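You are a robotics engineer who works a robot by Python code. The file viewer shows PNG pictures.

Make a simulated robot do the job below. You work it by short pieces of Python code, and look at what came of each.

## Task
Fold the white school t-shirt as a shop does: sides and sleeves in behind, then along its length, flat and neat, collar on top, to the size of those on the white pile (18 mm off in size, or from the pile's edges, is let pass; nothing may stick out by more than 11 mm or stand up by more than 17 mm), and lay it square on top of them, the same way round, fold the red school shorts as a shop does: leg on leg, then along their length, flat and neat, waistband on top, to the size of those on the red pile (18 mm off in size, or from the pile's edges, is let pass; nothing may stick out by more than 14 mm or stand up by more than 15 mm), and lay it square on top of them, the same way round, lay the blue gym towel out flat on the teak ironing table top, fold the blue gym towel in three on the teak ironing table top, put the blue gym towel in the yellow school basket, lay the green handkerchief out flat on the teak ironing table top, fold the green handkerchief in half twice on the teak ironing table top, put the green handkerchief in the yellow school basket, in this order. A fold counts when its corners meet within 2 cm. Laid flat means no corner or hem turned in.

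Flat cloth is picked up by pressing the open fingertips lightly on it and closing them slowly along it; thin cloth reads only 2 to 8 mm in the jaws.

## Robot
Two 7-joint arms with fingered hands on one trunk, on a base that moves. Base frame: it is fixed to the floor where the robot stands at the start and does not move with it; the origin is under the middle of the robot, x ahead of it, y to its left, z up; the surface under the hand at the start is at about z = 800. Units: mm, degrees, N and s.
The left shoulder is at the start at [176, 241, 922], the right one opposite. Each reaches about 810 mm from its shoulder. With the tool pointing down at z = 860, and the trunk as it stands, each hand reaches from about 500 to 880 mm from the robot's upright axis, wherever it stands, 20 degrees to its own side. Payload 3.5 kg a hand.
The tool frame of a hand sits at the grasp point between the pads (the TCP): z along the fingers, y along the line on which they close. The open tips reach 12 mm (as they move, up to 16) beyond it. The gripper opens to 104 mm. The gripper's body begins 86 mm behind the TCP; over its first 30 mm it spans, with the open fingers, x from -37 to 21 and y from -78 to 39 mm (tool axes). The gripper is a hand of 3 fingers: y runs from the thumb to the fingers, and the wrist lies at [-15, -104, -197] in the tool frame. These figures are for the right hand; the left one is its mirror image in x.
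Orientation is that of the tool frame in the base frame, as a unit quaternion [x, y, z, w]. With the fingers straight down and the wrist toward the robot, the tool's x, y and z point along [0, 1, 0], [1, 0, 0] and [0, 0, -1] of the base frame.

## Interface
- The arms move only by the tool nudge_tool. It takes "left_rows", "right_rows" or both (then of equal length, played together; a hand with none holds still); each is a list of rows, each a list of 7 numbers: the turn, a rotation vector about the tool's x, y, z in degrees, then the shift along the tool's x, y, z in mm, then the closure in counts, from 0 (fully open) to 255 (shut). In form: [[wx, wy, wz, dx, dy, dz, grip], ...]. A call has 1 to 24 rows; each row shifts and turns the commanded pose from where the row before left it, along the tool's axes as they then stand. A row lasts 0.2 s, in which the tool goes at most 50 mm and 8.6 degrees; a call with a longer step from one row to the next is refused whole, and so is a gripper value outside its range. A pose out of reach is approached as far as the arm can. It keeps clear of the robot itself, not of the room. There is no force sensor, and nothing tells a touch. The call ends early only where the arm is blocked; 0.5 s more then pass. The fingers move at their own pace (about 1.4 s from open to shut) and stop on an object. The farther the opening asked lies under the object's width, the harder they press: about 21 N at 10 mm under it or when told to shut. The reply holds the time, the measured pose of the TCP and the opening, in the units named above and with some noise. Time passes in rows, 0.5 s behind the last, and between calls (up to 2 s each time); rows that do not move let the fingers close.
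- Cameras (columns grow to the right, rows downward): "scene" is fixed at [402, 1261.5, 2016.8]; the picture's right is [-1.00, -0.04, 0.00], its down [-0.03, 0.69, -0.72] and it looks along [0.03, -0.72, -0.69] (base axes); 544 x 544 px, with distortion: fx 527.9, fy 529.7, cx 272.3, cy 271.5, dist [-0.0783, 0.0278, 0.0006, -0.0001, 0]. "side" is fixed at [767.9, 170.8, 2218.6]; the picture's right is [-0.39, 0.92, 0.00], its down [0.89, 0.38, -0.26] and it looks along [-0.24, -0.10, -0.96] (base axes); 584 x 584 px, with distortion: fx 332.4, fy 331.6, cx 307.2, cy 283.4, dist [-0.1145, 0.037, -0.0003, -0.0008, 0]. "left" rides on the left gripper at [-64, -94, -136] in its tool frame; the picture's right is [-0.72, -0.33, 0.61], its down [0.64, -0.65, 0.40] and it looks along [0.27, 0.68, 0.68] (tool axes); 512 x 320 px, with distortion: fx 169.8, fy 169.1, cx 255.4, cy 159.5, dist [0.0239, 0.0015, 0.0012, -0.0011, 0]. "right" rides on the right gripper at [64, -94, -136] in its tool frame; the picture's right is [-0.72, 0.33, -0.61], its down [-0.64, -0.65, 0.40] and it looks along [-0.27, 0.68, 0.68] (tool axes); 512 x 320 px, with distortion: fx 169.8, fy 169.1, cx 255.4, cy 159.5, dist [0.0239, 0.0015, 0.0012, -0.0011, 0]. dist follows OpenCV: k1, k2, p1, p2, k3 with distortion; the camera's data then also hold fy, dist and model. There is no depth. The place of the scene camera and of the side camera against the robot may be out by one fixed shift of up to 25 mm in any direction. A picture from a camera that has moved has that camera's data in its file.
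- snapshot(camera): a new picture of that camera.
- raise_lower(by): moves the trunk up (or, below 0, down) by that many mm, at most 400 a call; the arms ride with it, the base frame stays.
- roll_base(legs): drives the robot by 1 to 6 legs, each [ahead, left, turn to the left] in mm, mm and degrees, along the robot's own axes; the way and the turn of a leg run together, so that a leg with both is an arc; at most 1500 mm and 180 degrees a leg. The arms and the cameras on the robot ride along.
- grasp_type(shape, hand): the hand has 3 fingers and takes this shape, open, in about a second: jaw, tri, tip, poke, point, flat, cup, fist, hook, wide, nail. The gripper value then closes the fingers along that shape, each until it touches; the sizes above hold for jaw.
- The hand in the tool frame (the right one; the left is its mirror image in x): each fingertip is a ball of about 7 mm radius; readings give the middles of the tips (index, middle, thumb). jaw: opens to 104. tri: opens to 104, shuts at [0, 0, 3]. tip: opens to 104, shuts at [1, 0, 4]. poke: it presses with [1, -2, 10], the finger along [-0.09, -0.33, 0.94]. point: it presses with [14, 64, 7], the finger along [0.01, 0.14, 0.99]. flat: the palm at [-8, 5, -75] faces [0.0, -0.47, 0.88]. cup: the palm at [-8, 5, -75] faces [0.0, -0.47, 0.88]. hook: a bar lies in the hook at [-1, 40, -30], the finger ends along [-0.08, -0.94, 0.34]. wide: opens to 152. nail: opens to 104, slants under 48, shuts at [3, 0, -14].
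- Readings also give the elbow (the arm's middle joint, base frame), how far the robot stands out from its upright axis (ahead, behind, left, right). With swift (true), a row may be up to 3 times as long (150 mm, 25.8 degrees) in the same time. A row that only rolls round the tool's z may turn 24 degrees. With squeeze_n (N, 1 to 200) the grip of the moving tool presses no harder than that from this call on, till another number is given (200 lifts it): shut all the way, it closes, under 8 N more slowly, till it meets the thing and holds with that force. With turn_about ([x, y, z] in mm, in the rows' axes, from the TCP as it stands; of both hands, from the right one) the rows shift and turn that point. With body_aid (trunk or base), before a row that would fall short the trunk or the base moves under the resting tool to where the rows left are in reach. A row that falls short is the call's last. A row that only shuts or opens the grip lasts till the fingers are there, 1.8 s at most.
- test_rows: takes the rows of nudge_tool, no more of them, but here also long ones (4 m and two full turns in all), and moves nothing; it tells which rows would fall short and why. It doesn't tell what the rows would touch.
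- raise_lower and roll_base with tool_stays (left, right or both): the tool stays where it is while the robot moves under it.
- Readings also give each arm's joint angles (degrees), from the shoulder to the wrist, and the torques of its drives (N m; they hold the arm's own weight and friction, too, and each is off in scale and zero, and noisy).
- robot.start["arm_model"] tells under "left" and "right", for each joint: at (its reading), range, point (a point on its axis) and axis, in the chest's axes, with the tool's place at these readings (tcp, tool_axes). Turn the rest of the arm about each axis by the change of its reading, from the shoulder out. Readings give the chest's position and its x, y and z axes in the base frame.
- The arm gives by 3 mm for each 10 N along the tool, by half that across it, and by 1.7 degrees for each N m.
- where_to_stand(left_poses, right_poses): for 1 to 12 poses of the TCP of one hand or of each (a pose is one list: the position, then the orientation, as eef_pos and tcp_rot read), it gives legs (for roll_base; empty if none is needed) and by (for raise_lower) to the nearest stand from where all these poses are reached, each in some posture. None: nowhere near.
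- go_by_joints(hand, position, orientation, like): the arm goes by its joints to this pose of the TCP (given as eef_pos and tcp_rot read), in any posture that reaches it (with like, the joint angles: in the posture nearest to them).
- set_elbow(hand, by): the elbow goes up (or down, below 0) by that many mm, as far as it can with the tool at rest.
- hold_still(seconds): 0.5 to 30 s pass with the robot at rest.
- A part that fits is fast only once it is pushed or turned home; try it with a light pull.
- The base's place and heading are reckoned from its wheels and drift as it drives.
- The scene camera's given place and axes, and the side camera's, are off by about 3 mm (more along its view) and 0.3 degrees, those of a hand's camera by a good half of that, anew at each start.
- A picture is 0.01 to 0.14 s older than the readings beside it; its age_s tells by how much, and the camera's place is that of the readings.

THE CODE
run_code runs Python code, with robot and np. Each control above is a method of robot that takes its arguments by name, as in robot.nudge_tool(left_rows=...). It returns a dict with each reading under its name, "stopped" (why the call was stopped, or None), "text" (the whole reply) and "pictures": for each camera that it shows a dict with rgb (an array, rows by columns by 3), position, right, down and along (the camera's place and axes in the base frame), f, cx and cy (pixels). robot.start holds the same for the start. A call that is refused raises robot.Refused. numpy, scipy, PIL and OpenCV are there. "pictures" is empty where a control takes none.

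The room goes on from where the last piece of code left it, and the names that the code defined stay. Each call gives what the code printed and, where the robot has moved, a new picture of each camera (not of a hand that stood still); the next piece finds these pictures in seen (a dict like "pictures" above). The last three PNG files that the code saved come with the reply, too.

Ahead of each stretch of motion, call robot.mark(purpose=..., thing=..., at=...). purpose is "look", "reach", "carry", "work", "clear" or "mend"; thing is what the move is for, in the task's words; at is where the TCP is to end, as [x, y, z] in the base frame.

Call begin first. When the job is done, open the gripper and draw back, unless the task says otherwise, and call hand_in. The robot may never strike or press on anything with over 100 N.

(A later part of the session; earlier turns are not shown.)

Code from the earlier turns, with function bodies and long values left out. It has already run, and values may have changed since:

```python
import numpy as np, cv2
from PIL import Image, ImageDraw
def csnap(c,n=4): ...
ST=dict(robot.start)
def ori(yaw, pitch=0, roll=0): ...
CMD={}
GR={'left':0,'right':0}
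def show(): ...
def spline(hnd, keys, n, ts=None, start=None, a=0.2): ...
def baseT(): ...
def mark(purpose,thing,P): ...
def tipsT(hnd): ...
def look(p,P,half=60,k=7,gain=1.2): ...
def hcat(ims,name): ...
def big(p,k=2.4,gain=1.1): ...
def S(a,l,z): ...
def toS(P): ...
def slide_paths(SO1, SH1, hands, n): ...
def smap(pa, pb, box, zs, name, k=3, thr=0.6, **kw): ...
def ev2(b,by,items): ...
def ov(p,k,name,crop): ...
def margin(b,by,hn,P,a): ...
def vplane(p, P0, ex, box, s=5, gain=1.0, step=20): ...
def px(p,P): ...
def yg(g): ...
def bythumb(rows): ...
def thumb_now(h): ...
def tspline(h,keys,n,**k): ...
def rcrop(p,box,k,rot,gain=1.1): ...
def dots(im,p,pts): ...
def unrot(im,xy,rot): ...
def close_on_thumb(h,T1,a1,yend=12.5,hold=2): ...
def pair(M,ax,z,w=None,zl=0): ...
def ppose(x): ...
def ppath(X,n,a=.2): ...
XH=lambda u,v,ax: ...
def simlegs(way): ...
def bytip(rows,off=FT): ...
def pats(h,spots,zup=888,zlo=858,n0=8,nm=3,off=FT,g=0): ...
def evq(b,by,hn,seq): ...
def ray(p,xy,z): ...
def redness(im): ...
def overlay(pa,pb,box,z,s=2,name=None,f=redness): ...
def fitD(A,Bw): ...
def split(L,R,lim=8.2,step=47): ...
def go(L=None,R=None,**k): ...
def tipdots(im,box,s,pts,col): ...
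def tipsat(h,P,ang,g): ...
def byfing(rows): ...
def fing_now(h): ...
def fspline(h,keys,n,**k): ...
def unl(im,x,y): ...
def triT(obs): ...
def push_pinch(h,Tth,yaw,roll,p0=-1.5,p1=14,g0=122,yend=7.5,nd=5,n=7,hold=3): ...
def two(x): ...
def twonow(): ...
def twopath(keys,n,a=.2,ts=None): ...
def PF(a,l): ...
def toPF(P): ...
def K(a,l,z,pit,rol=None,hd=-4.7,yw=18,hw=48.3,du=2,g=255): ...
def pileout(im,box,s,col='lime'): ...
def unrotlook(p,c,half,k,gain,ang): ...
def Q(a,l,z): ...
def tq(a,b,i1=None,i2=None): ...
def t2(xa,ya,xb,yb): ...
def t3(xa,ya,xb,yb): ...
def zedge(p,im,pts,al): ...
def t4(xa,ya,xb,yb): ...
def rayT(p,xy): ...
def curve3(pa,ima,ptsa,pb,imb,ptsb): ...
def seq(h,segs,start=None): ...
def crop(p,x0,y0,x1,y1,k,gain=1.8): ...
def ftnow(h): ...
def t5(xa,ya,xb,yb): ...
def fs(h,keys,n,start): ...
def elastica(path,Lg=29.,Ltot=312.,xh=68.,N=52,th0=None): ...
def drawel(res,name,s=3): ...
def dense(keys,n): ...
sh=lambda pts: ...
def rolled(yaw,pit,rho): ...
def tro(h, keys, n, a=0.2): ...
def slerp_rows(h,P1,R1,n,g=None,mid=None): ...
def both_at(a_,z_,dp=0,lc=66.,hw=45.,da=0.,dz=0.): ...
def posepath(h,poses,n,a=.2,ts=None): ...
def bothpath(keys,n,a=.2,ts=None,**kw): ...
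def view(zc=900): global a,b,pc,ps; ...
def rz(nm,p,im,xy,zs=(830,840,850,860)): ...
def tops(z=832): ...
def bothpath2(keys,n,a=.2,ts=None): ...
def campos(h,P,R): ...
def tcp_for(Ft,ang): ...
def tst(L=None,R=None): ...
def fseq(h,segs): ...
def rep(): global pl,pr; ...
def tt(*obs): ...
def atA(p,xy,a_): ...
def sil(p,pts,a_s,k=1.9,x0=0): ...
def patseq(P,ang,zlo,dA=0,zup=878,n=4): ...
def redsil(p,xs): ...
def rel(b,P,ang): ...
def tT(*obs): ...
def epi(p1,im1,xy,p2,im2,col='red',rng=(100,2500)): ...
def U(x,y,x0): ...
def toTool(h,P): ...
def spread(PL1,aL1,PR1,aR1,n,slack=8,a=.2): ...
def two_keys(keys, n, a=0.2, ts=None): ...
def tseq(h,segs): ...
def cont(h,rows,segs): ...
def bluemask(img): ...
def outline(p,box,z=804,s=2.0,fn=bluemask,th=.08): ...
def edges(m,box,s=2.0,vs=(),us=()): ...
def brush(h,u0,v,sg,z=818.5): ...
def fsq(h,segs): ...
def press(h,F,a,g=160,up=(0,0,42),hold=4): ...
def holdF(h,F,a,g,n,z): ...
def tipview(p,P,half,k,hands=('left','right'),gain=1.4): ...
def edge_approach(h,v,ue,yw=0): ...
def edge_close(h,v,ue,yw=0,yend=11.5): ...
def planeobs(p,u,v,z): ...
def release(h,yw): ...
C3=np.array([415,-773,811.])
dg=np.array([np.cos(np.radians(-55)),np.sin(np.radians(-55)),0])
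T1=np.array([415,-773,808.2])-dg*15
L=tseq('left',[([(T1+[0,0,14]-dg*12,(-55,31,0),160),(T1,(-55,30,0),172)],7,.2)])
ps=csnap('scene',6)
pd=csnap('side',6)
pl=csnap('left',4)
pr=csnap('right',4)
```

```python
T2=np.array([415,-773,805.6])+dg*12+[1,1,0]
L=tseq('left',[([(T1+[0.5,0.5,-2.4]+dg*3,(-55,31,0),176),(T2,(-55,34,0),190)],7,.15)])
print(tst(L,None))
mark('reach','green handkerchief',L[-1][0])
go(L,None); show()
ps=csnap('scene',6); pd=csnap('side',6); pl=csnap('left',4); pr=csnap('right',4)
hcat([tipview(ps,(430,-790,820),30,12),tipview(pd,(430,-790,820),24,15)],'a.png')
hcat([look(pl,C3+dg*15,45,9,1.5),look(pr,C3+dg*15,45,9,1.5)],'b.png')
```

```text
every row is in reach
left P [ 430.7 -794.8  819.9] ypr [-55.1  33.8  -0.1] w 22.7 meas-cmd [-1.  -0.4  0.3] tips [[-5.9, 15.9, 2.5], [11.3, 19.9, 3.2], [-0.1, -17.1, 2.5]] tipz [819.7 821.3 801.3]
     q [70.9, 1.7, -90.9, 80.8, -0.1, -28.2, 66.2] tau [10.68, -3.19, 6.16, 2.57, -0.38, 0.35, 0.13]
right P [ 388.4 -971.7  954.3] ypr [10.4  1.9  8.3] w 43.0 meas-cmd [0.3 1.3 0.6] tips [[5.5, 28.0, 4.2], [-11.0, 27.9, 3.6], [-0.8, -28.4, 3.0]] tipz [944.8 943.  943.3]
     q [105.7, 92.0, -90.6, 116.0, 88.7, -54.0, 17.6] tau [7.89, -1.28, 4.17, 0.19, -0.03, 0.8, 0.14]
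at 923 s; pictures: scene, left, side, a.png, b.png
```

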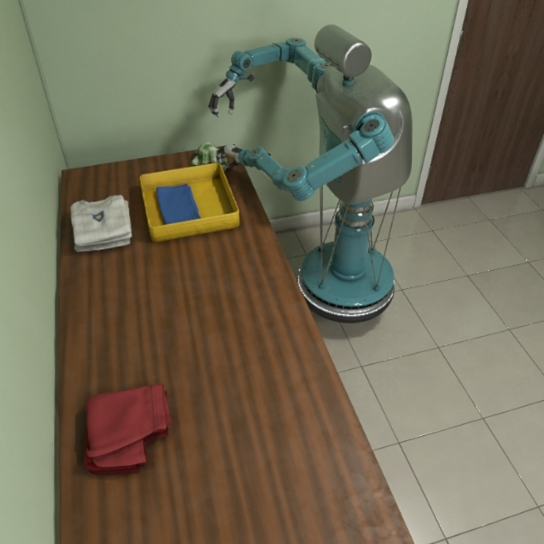

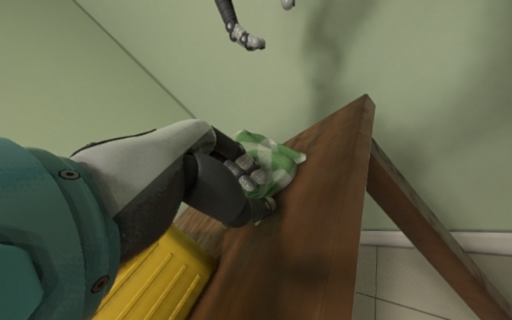

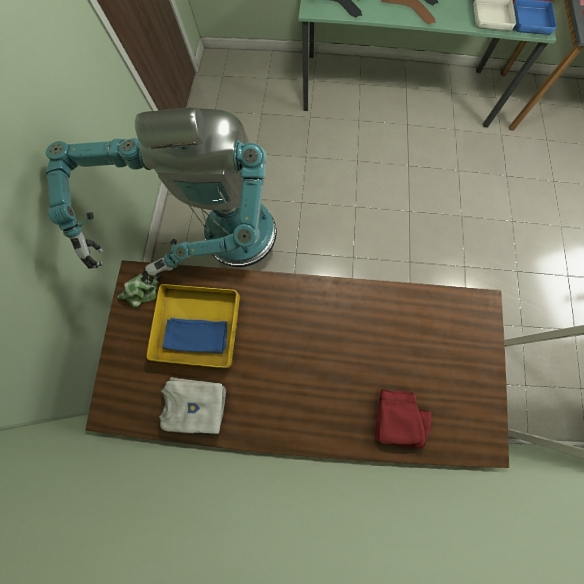

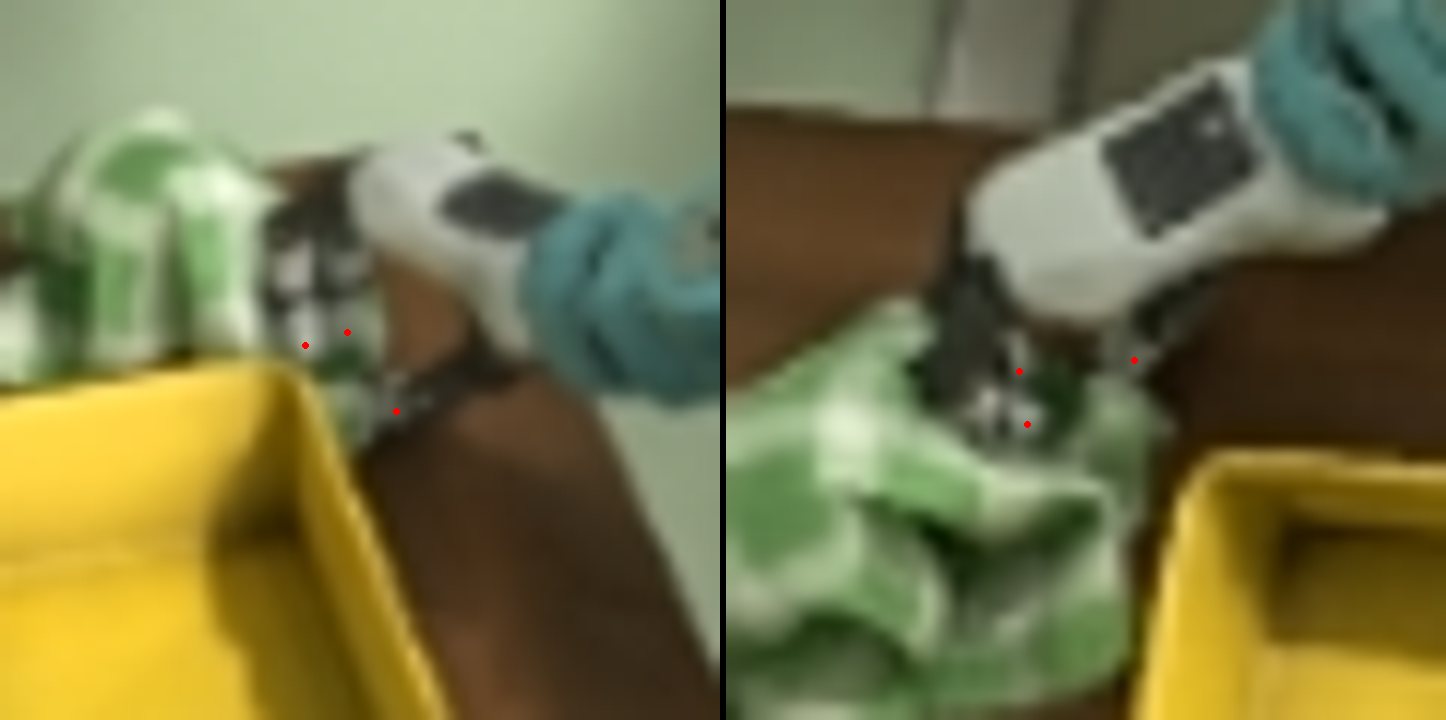

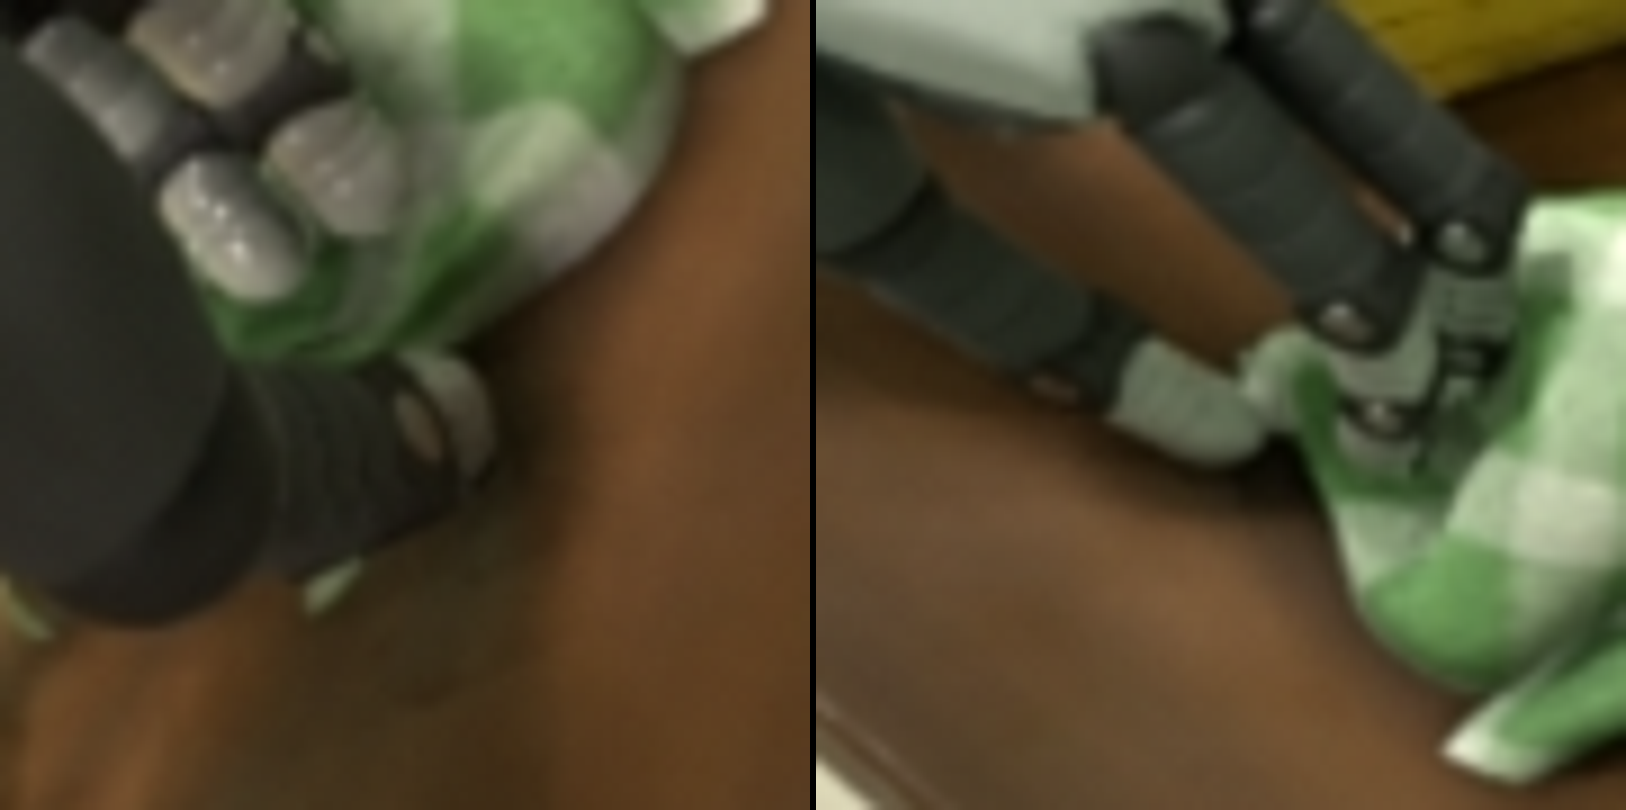

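```python
Pc=C3+dg*15
il=look(pl,Pc,30,15,2.0); ir=look(pr,Pc,30,15,1.7); idd=tipview(pd,(430,-790,820),14,30,gain=1.8); iss=tipview(ps,(430,-790,820),18,24,gain=1.8)
hcat([il,ir],'b.png'); hcat([iss,idd],'a.png')
print(tipsT('left'))
```

```text
[[ 434.19347183 -810.17428693  826.67243698]
 [ 450.42874743 -803.3838264   828.29585061]
 [ 423.2514259  -784.37129179  808.31168883]]
at 923 s; pictures: b.png, a.png
```

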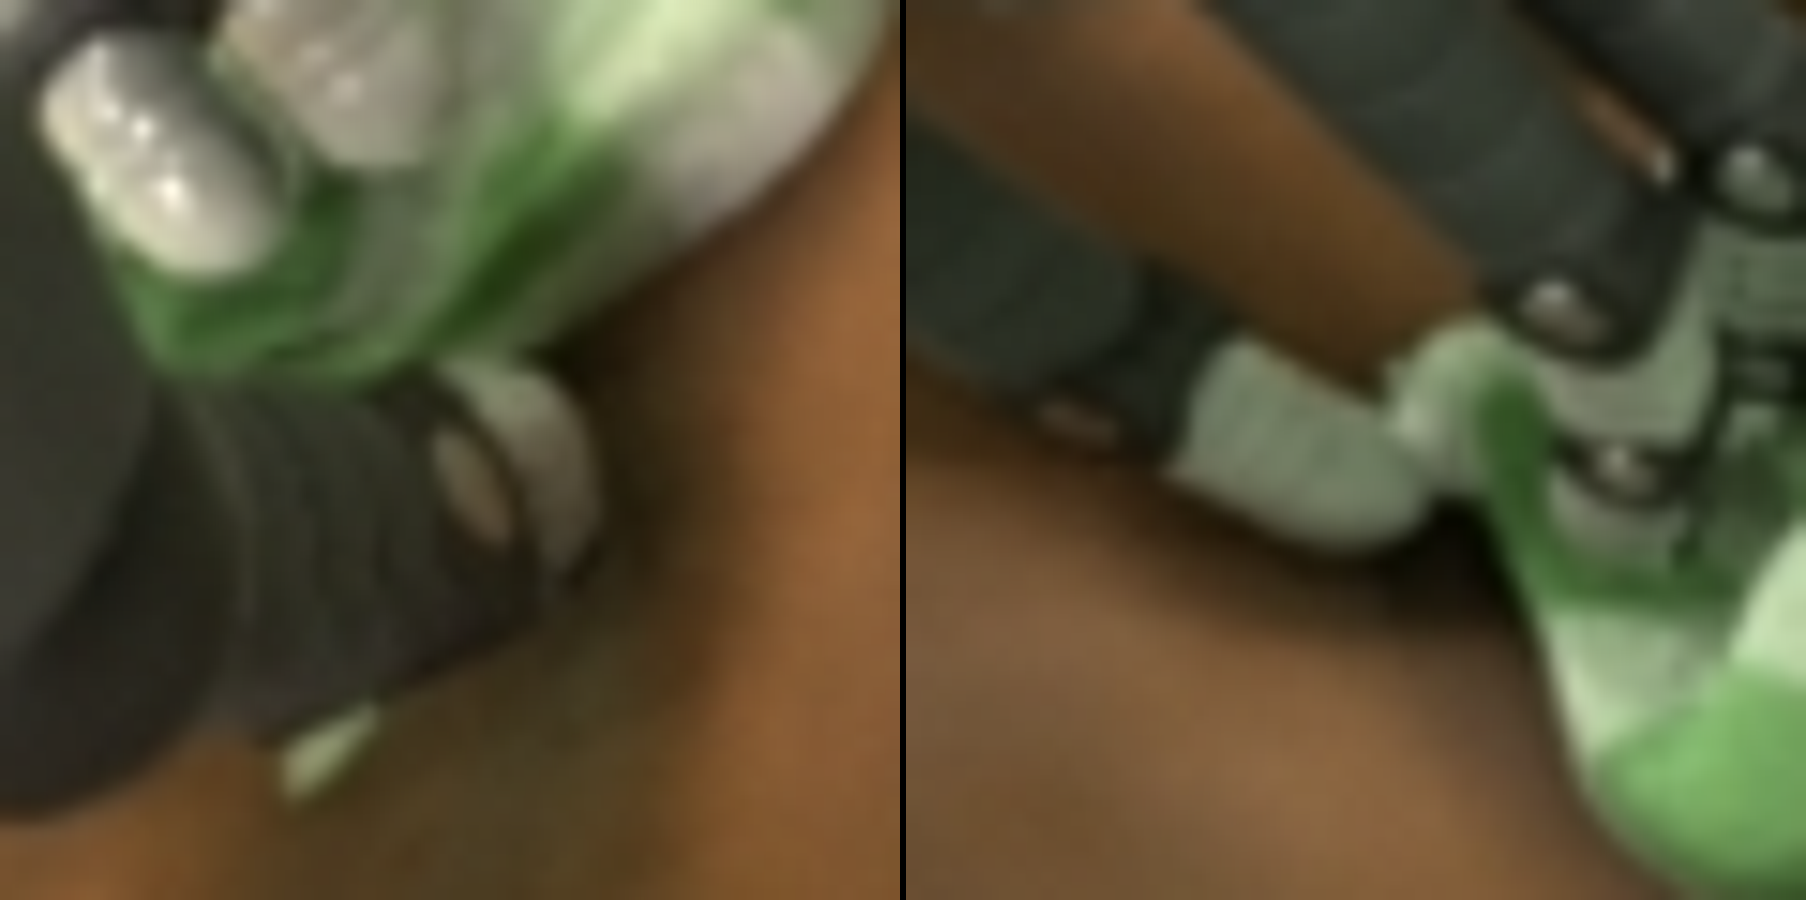

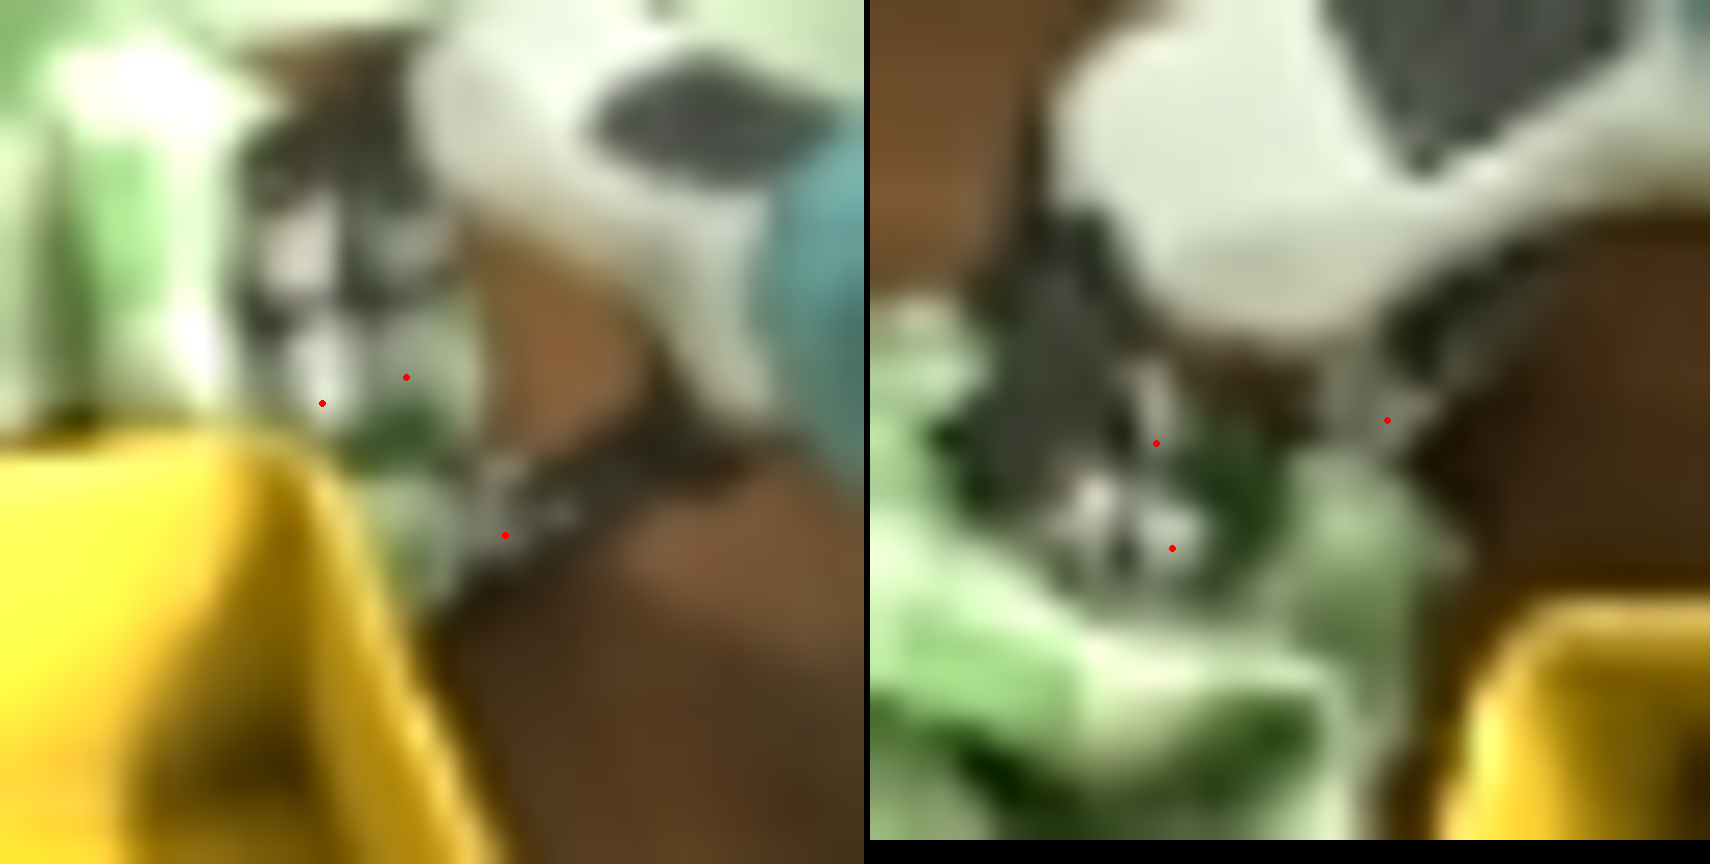

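```python
print(tT((pl,il,288,795),(pd,idd,1465-870,552)))
print(tT((pl,il,288,795),(pr,ir,1388-906,362)))
print(tT((pl,il,288,795),(pr,ir,1388-906,362),(pd,idd,1465-870,552)))
print('ridge',tT((pr,ir,1470-906,320),(pd,idd,1340-870,500)))
print('hem at thumb',tT((pr,ir,1470-906,495),(pl,il,500,340)))
```

```text
([441.5, -769.6, 802.8], [1.1, 1.1])
([439.5, -768.8, 802.2], [1.3, 1.3])
([440.3, -769.6, 802.2], [1.4, 1.8, 1.6])
ridge ([438.8, -781.6, 822.2], [0.8, 0.8])
hem at thumb ([426.6, -795.5, 812.7], [0.6, 0.6])
at 923 s; pictures: none, as the robot has not moved
```

```python
il=look(pl,Pc+dg*8,36,12,2.0); ir=look(pr,Pc+dg*8,36,12,1.7)
il2=il.copy(); il2.info=il.info
ir0=look(pr,Pc,30,15,1.7)
pts=[(1440,480),(1478,505),(1510,570),(1535,635),(1560,710),(1590,785)]
cols=['red','yellow','cyan','magenta','blue','white']
d=ImageDraw.Draw(ir0)
for (x,y),c in zip(pts,cols):
    epi(pr,ir0,(x-906,y),pl,il2,c,rng=(150,500)); d.ellipse([x-906-4,y-4,x-906+4,y+4],fill=c)
hcat([il2,ir0],'b.png')
```

```text
at 923 s; pictures: b.png
```

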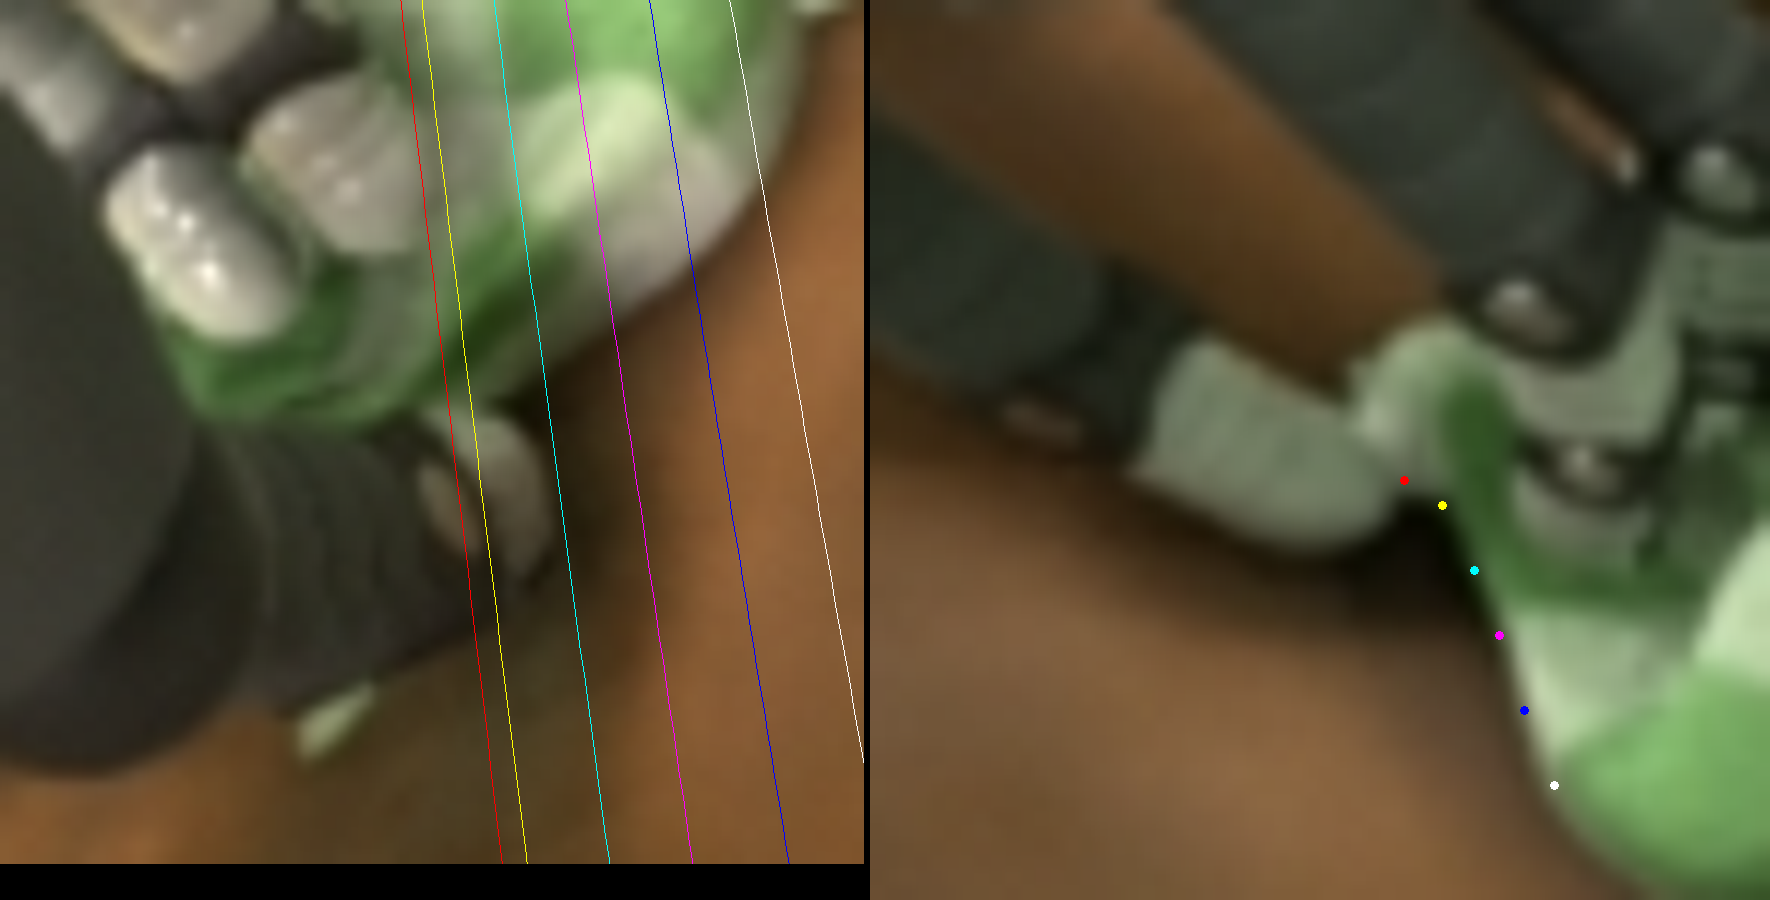

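```python
for (x,y),q in zip(pts,[(448,412),(472,408),(543,368),(612,322),(694,266),(757,165)]):
    print(tT((pr,ir0,x-906,y),(pl,il,*q)))
print('ridge', [tT((pr,ir0,1510-906,400),(pl,il,*q)) for q in [(400,420),(440,380),(330,425)]])
```

```text
([425.7, -792.4, 813.6], [0.0, 0.0])
([427.8, -795.6, 810.9], [0.0, 0.0])
([426.1, -802.6, 807.6], [0.0, 0.0])
([423.5, -809.6, 805.1], [0.1, 0.1])
([419.9, -817.8, 802.5], [0.1, 0.1])
([415.1, -827.7, 804.0], [0.1, 0.1])
ridge [([434.4, -791.1, 815.9], [3.2, 3.2]), ([431.8, -793.5, 817.4], [5.0, 5.0]), ([436.2, -789.6, 817.8], [0.2, 0.2])]
at 923 s; pictures: none, as the robot has not moved
```

```python
T0=thumb_now('left'); print(T0)
lat=np.array([.819,.574,0])
T3=T0+dg*2+lat*2
rows=tseq('left',[([(T3,(-54,17,0),192)],4,.15)])
cm,g0=CMD['left'],GR['left']; CMD['left']=(rows[-1][0],rows[-1][1]); GR['left']=192
Ts=thumb_now('left'); out=[]
for i,g in enumerate([208,224,240,255,255,255,255]):
    t=min(1,(i+1)/5); R_=ori(-54,17-3*t,0); y=yg(192)*(1-t)+7.5*t
    out.append((Ts+dg*4*t-R_@np.array([0,-y,3.]),R_,g))
CMD['left']=cm; GR['left']=g0
L=rows+out
print(tst(L,None))
mark('reach','green handkerchief',L[-1][0])
go(L,None); show()
ps=csnap('scene',6); pd=csnap('side',6); pl=csnap('left',4); pr=csnap('right',4)
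hcat([tipview(ps,(430,-790,820),30,12),tipview(pd,(430,-790,820),24,15)],'a.png')
hcat([look(pl,C3+dg*15,45,9,1.7),look(pr,C3+dg*15,45,9,1.5)],'b.png')
```

```text
[ 422.88291724 -781.82982453  805.6       ]
every row is in reach
left P [ 431.2 -792.8  812.2] ypr [-53.9  14.1   0.2] w 5.0 meas-cmd [-0.7 -1.9  1.9] tips [[-6.5, 7.0, 2.5], [11.0, 8.2, 1.6], [-1.3, -3.9, 1.1]] tipz [804.5 805.7 803.2]
     q [80.9, -5.7, -93.1, 72.6, 38.1, -39.7, 43.1] tau [10.35, -1.71, 4.79, 1.04, -0.08, 0.07, 0.03]
right P [ 388.2 -971.8  954.3] ypr [10.4  1.9  8.3] w 43.0 meas-cmd [0.  1.2 0.6] tips [[5.5, 28.0, 4.2], [-11.0, 27.9, 3.6], [-0.8, -28.4, 3.0]] tipz [944.8 943.  943.3]
     q [105.7, 92.0, -90.6, 115.9, 88.7, -54.0, 17.6] tau [7.99, -1.49, 4.22, 0.15, -0.03, 0.78, 0.15]
at 926 s; pictures: scene, left, side, a.png, b.png
```

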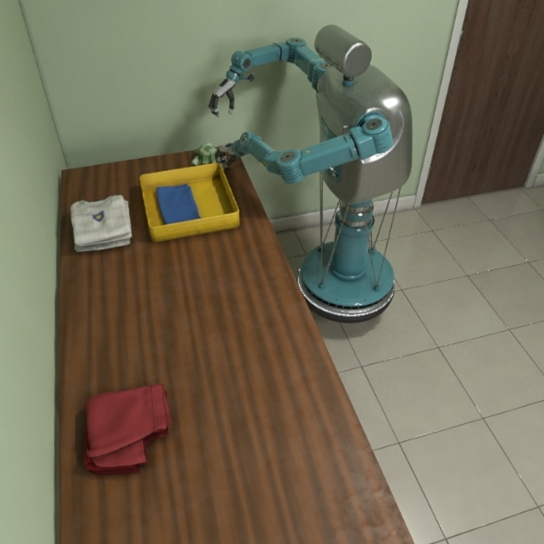

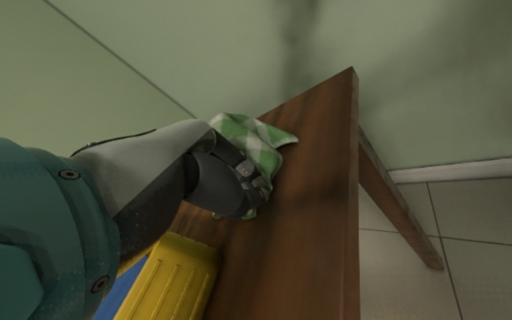

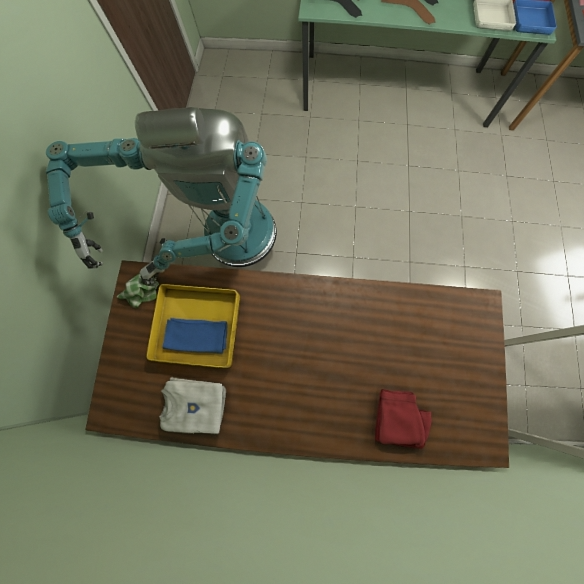

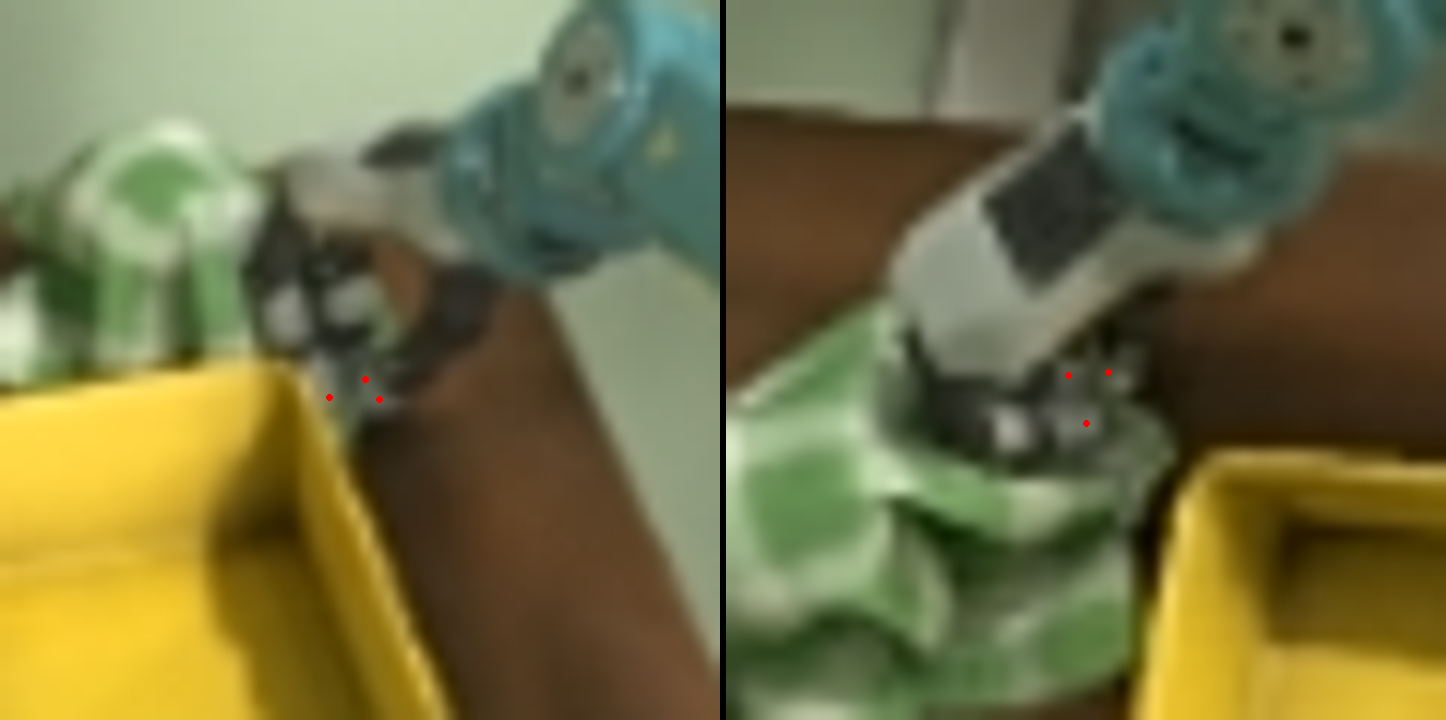

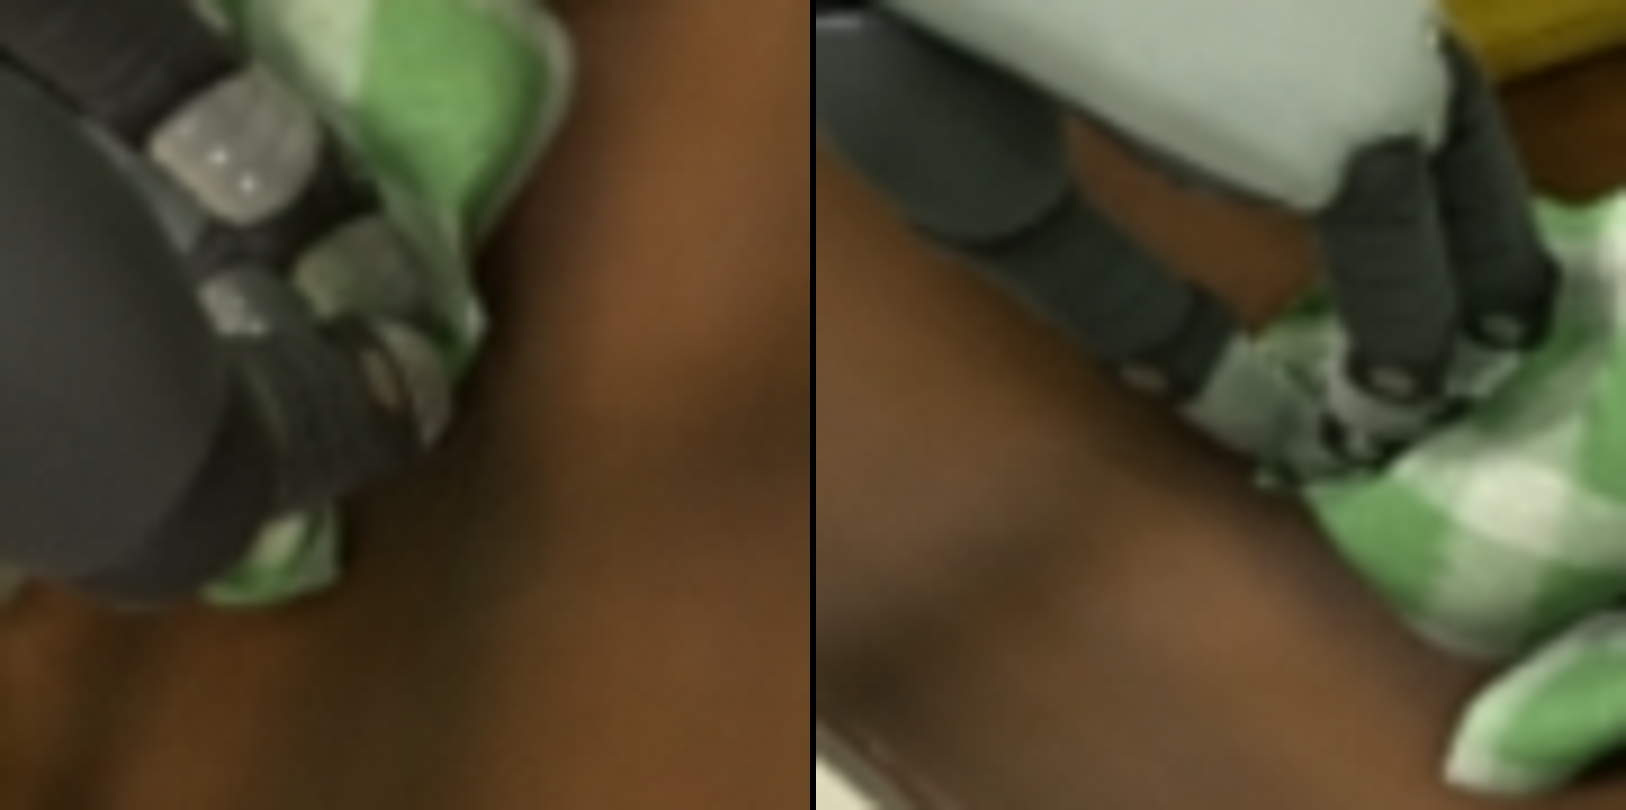

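```python
P=CMD['left'][0]
L=spline('left',[(P+[3,-3,40],(-52,16,0),255),(np.array([470,-790,1040.]),(-45,25,0),255)],11,a=.2)
print(tst(L,None))
mark('carry','green handkerchief',L[-1][0])
go(L,None); show()
ps=csnap('scene',6); pd=csnap('side',6); pl=csnap('left',4); pr=csnap('right',4)
hcat([tipview(ps,(470,-810,930),60,7),tipview(pd,(470,-810,930),50,8)],'a.png')
big(pr,3,1.3).save('c.png'); hcat([look(pl,CMD['left'][0],70,6,1.5),look(pr,CMD['left'][0],70,6,1.5)],'b.png')
```

```text
every row is in reach
left P [ 467.9 -792.1 1040.9] ypr [-45.   24.8  -0.1] w 1.1 meas-cmd [-2.1 -2.1  0.9] tips [[-3.7, -1.0, 0.6], [9.4, 8.0, 3.2], [6.5, 4.5, -2.1]] tipz [1032.9 1034.3 1037.7]
     q [107.3, -3.0, -87.5, 81.6, 47.7, -49.2, 57.3] tau [11.89, 1.59, 6.33, -0.96, -0.61, 0.54, 0.07]
right P [ 388.3 -971.7  954.5] ypr [10.4  1.9  8.3] w 43.0 meas-cmd [0.1 1.3 0.8] tips [[5.5, 28.0, 4.2], [-11.0, 27.9, 3.6], [-0.8, -28.4, 3.0]] tipz [945.  943.2 943.5]
     q [105.6, 91.9, -90.7, 115.9, 88.6, -53.8, 17.6] tau [7.47, -1.86, 4.08, -0.11, -0.09, 0.91, 0.13]
at 929 s; pictures: scene, left, side, a.png, c.png, b.png
```

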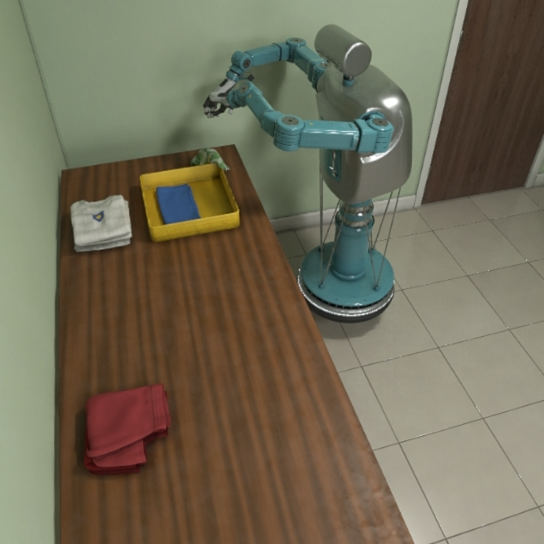

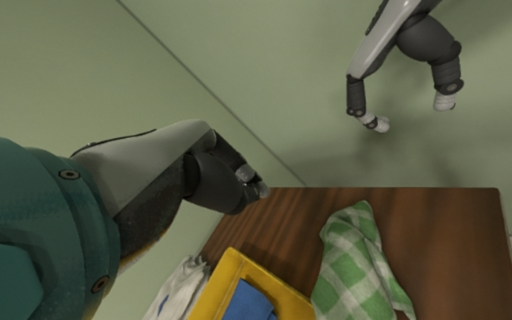

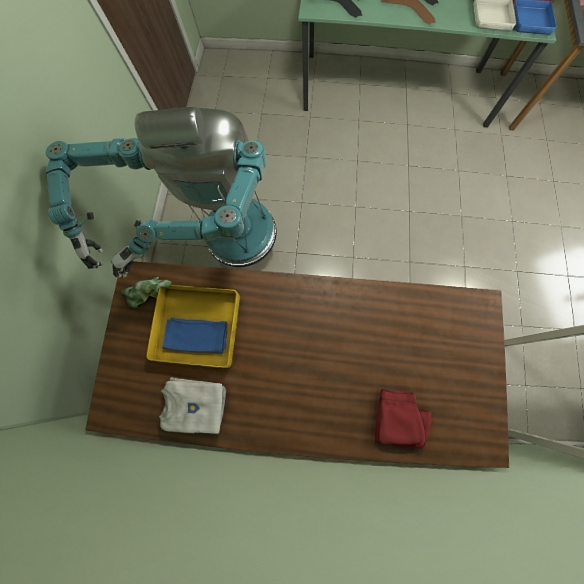

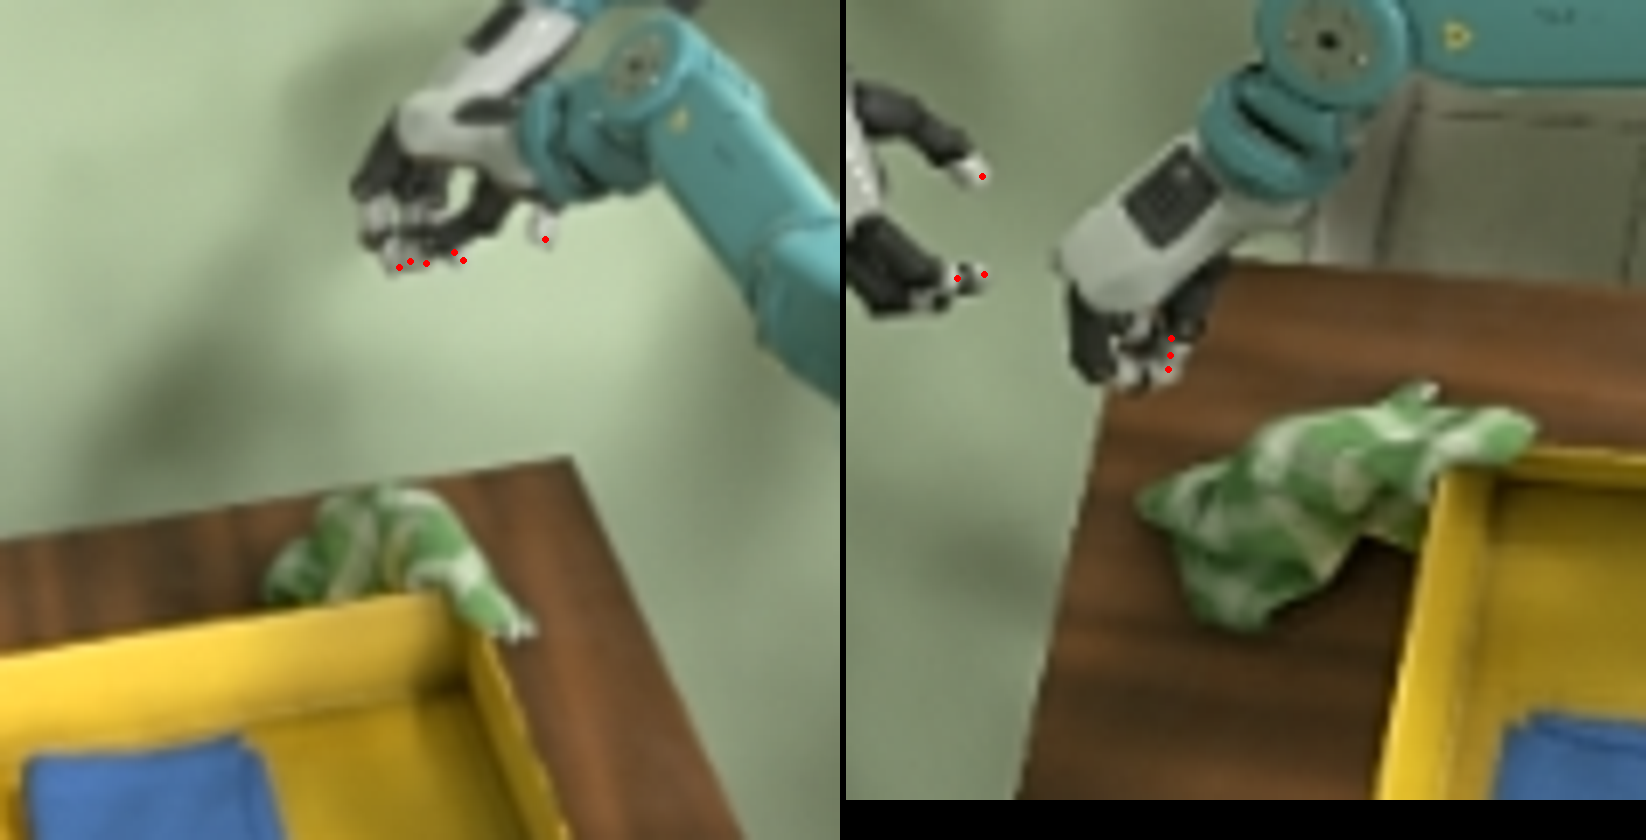

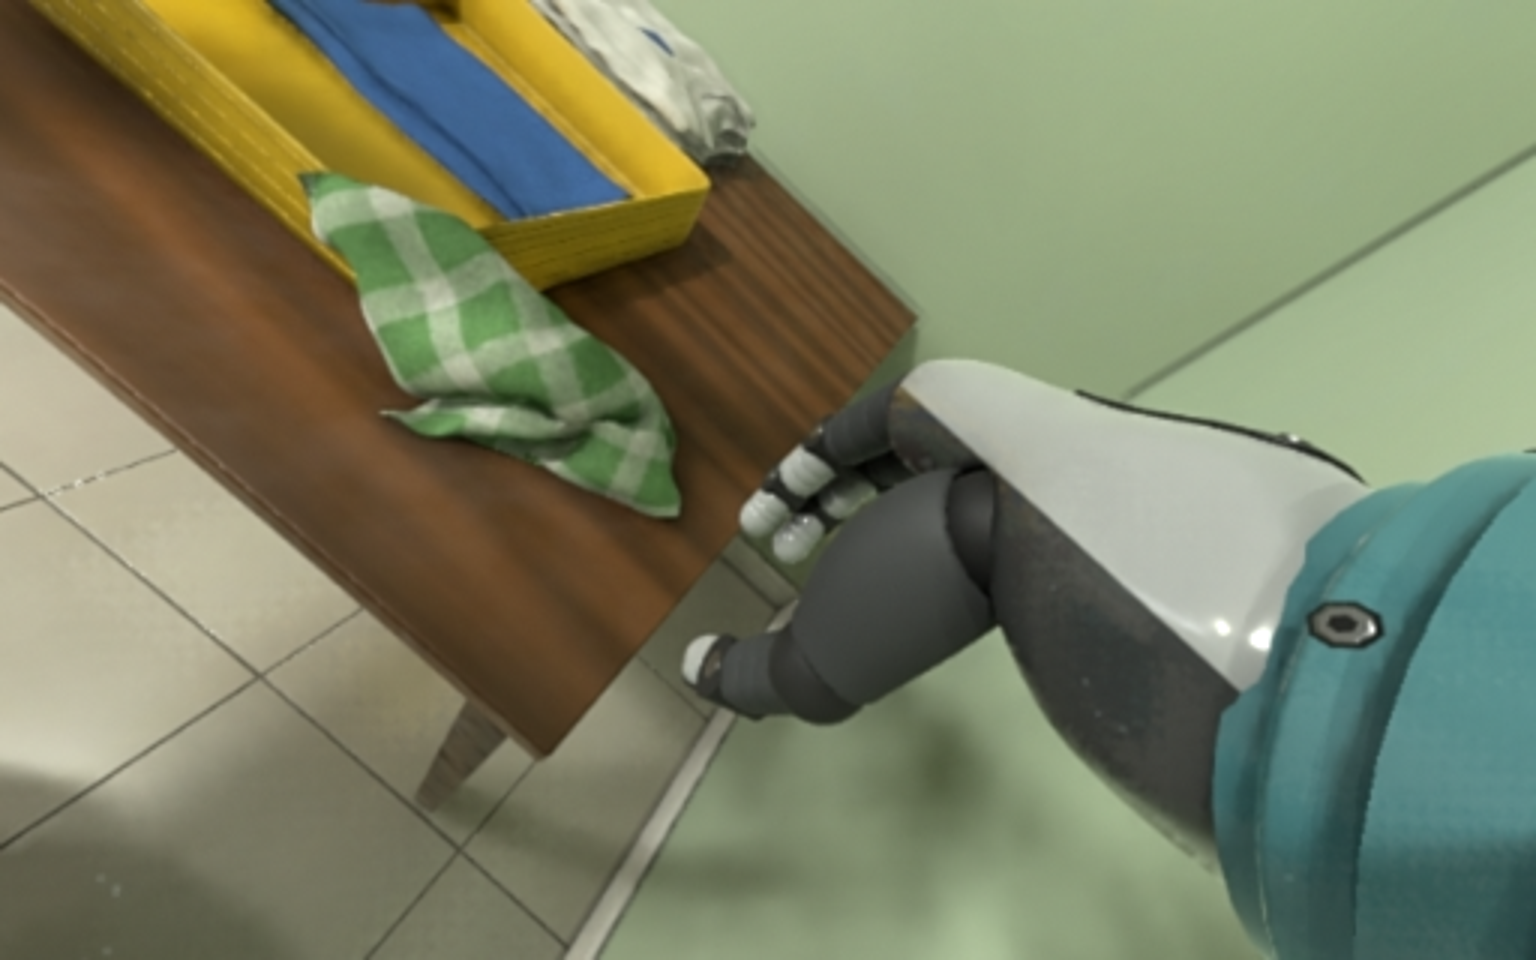

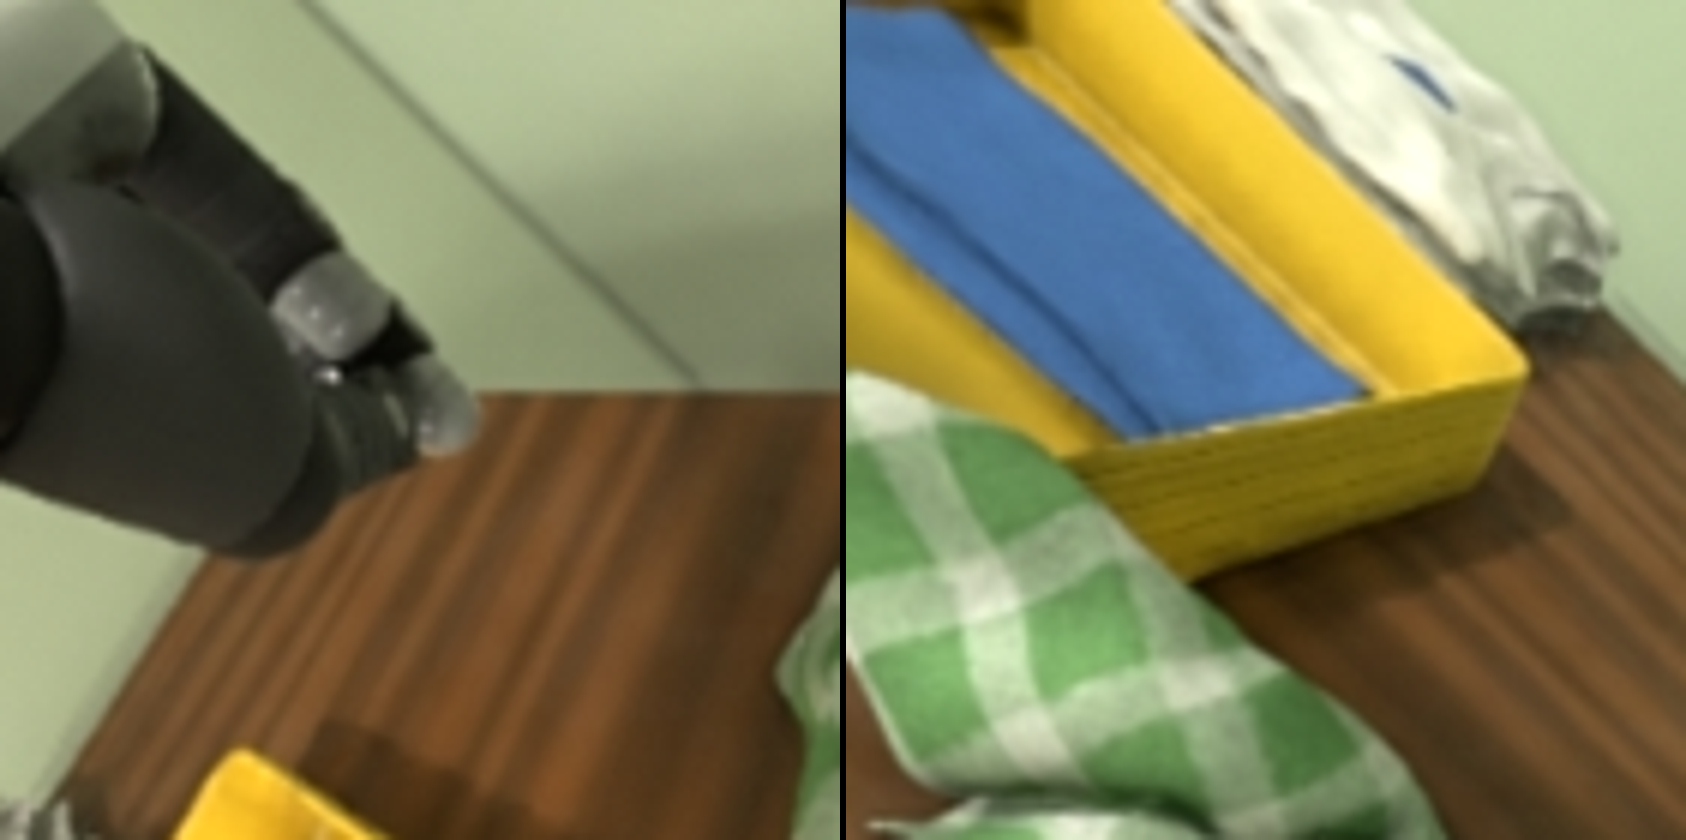

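```python
print([k for k in ST.keys()])
Pc=np.array([440,-700,865.])
i1=look(ps,Pc,22,20,1.4); i2=look(pd,Pc,18,24,1.5); i3=look(pr,Pc,45,10,1.4)
hcat([i1,i2],'a.png'); hcat([i3,big(pl,2,1.4)],'b.png')
```

```text
['stopped', 'text', 'time_s', 'left_eef_pos', 'left_tcp_rot', 'left_width', 'left_shape', 'left_fingertips', 'left_joint angles', 'left_joint torques', 'left_elbow', 'right_eef_pos', 'right_tcp_rot', 'right_width', 'right_shape', 'right_fingertips', 'right_joint angles', 'right_joint torques', 'right_elbow', 'trunk travel left (down, up)', 'robot x, y, heading', 'stands out', 'chest position', 'chest axes', 'pictures', 'arm_model', "left joints allow a turn about the tool's z of", "right joints allow a turn about the tool's z of", 'stopped in row 14 (right hand)', 'stopped in row 6 (left hand)']
at 929 s; pictures: a.png, b.png
```

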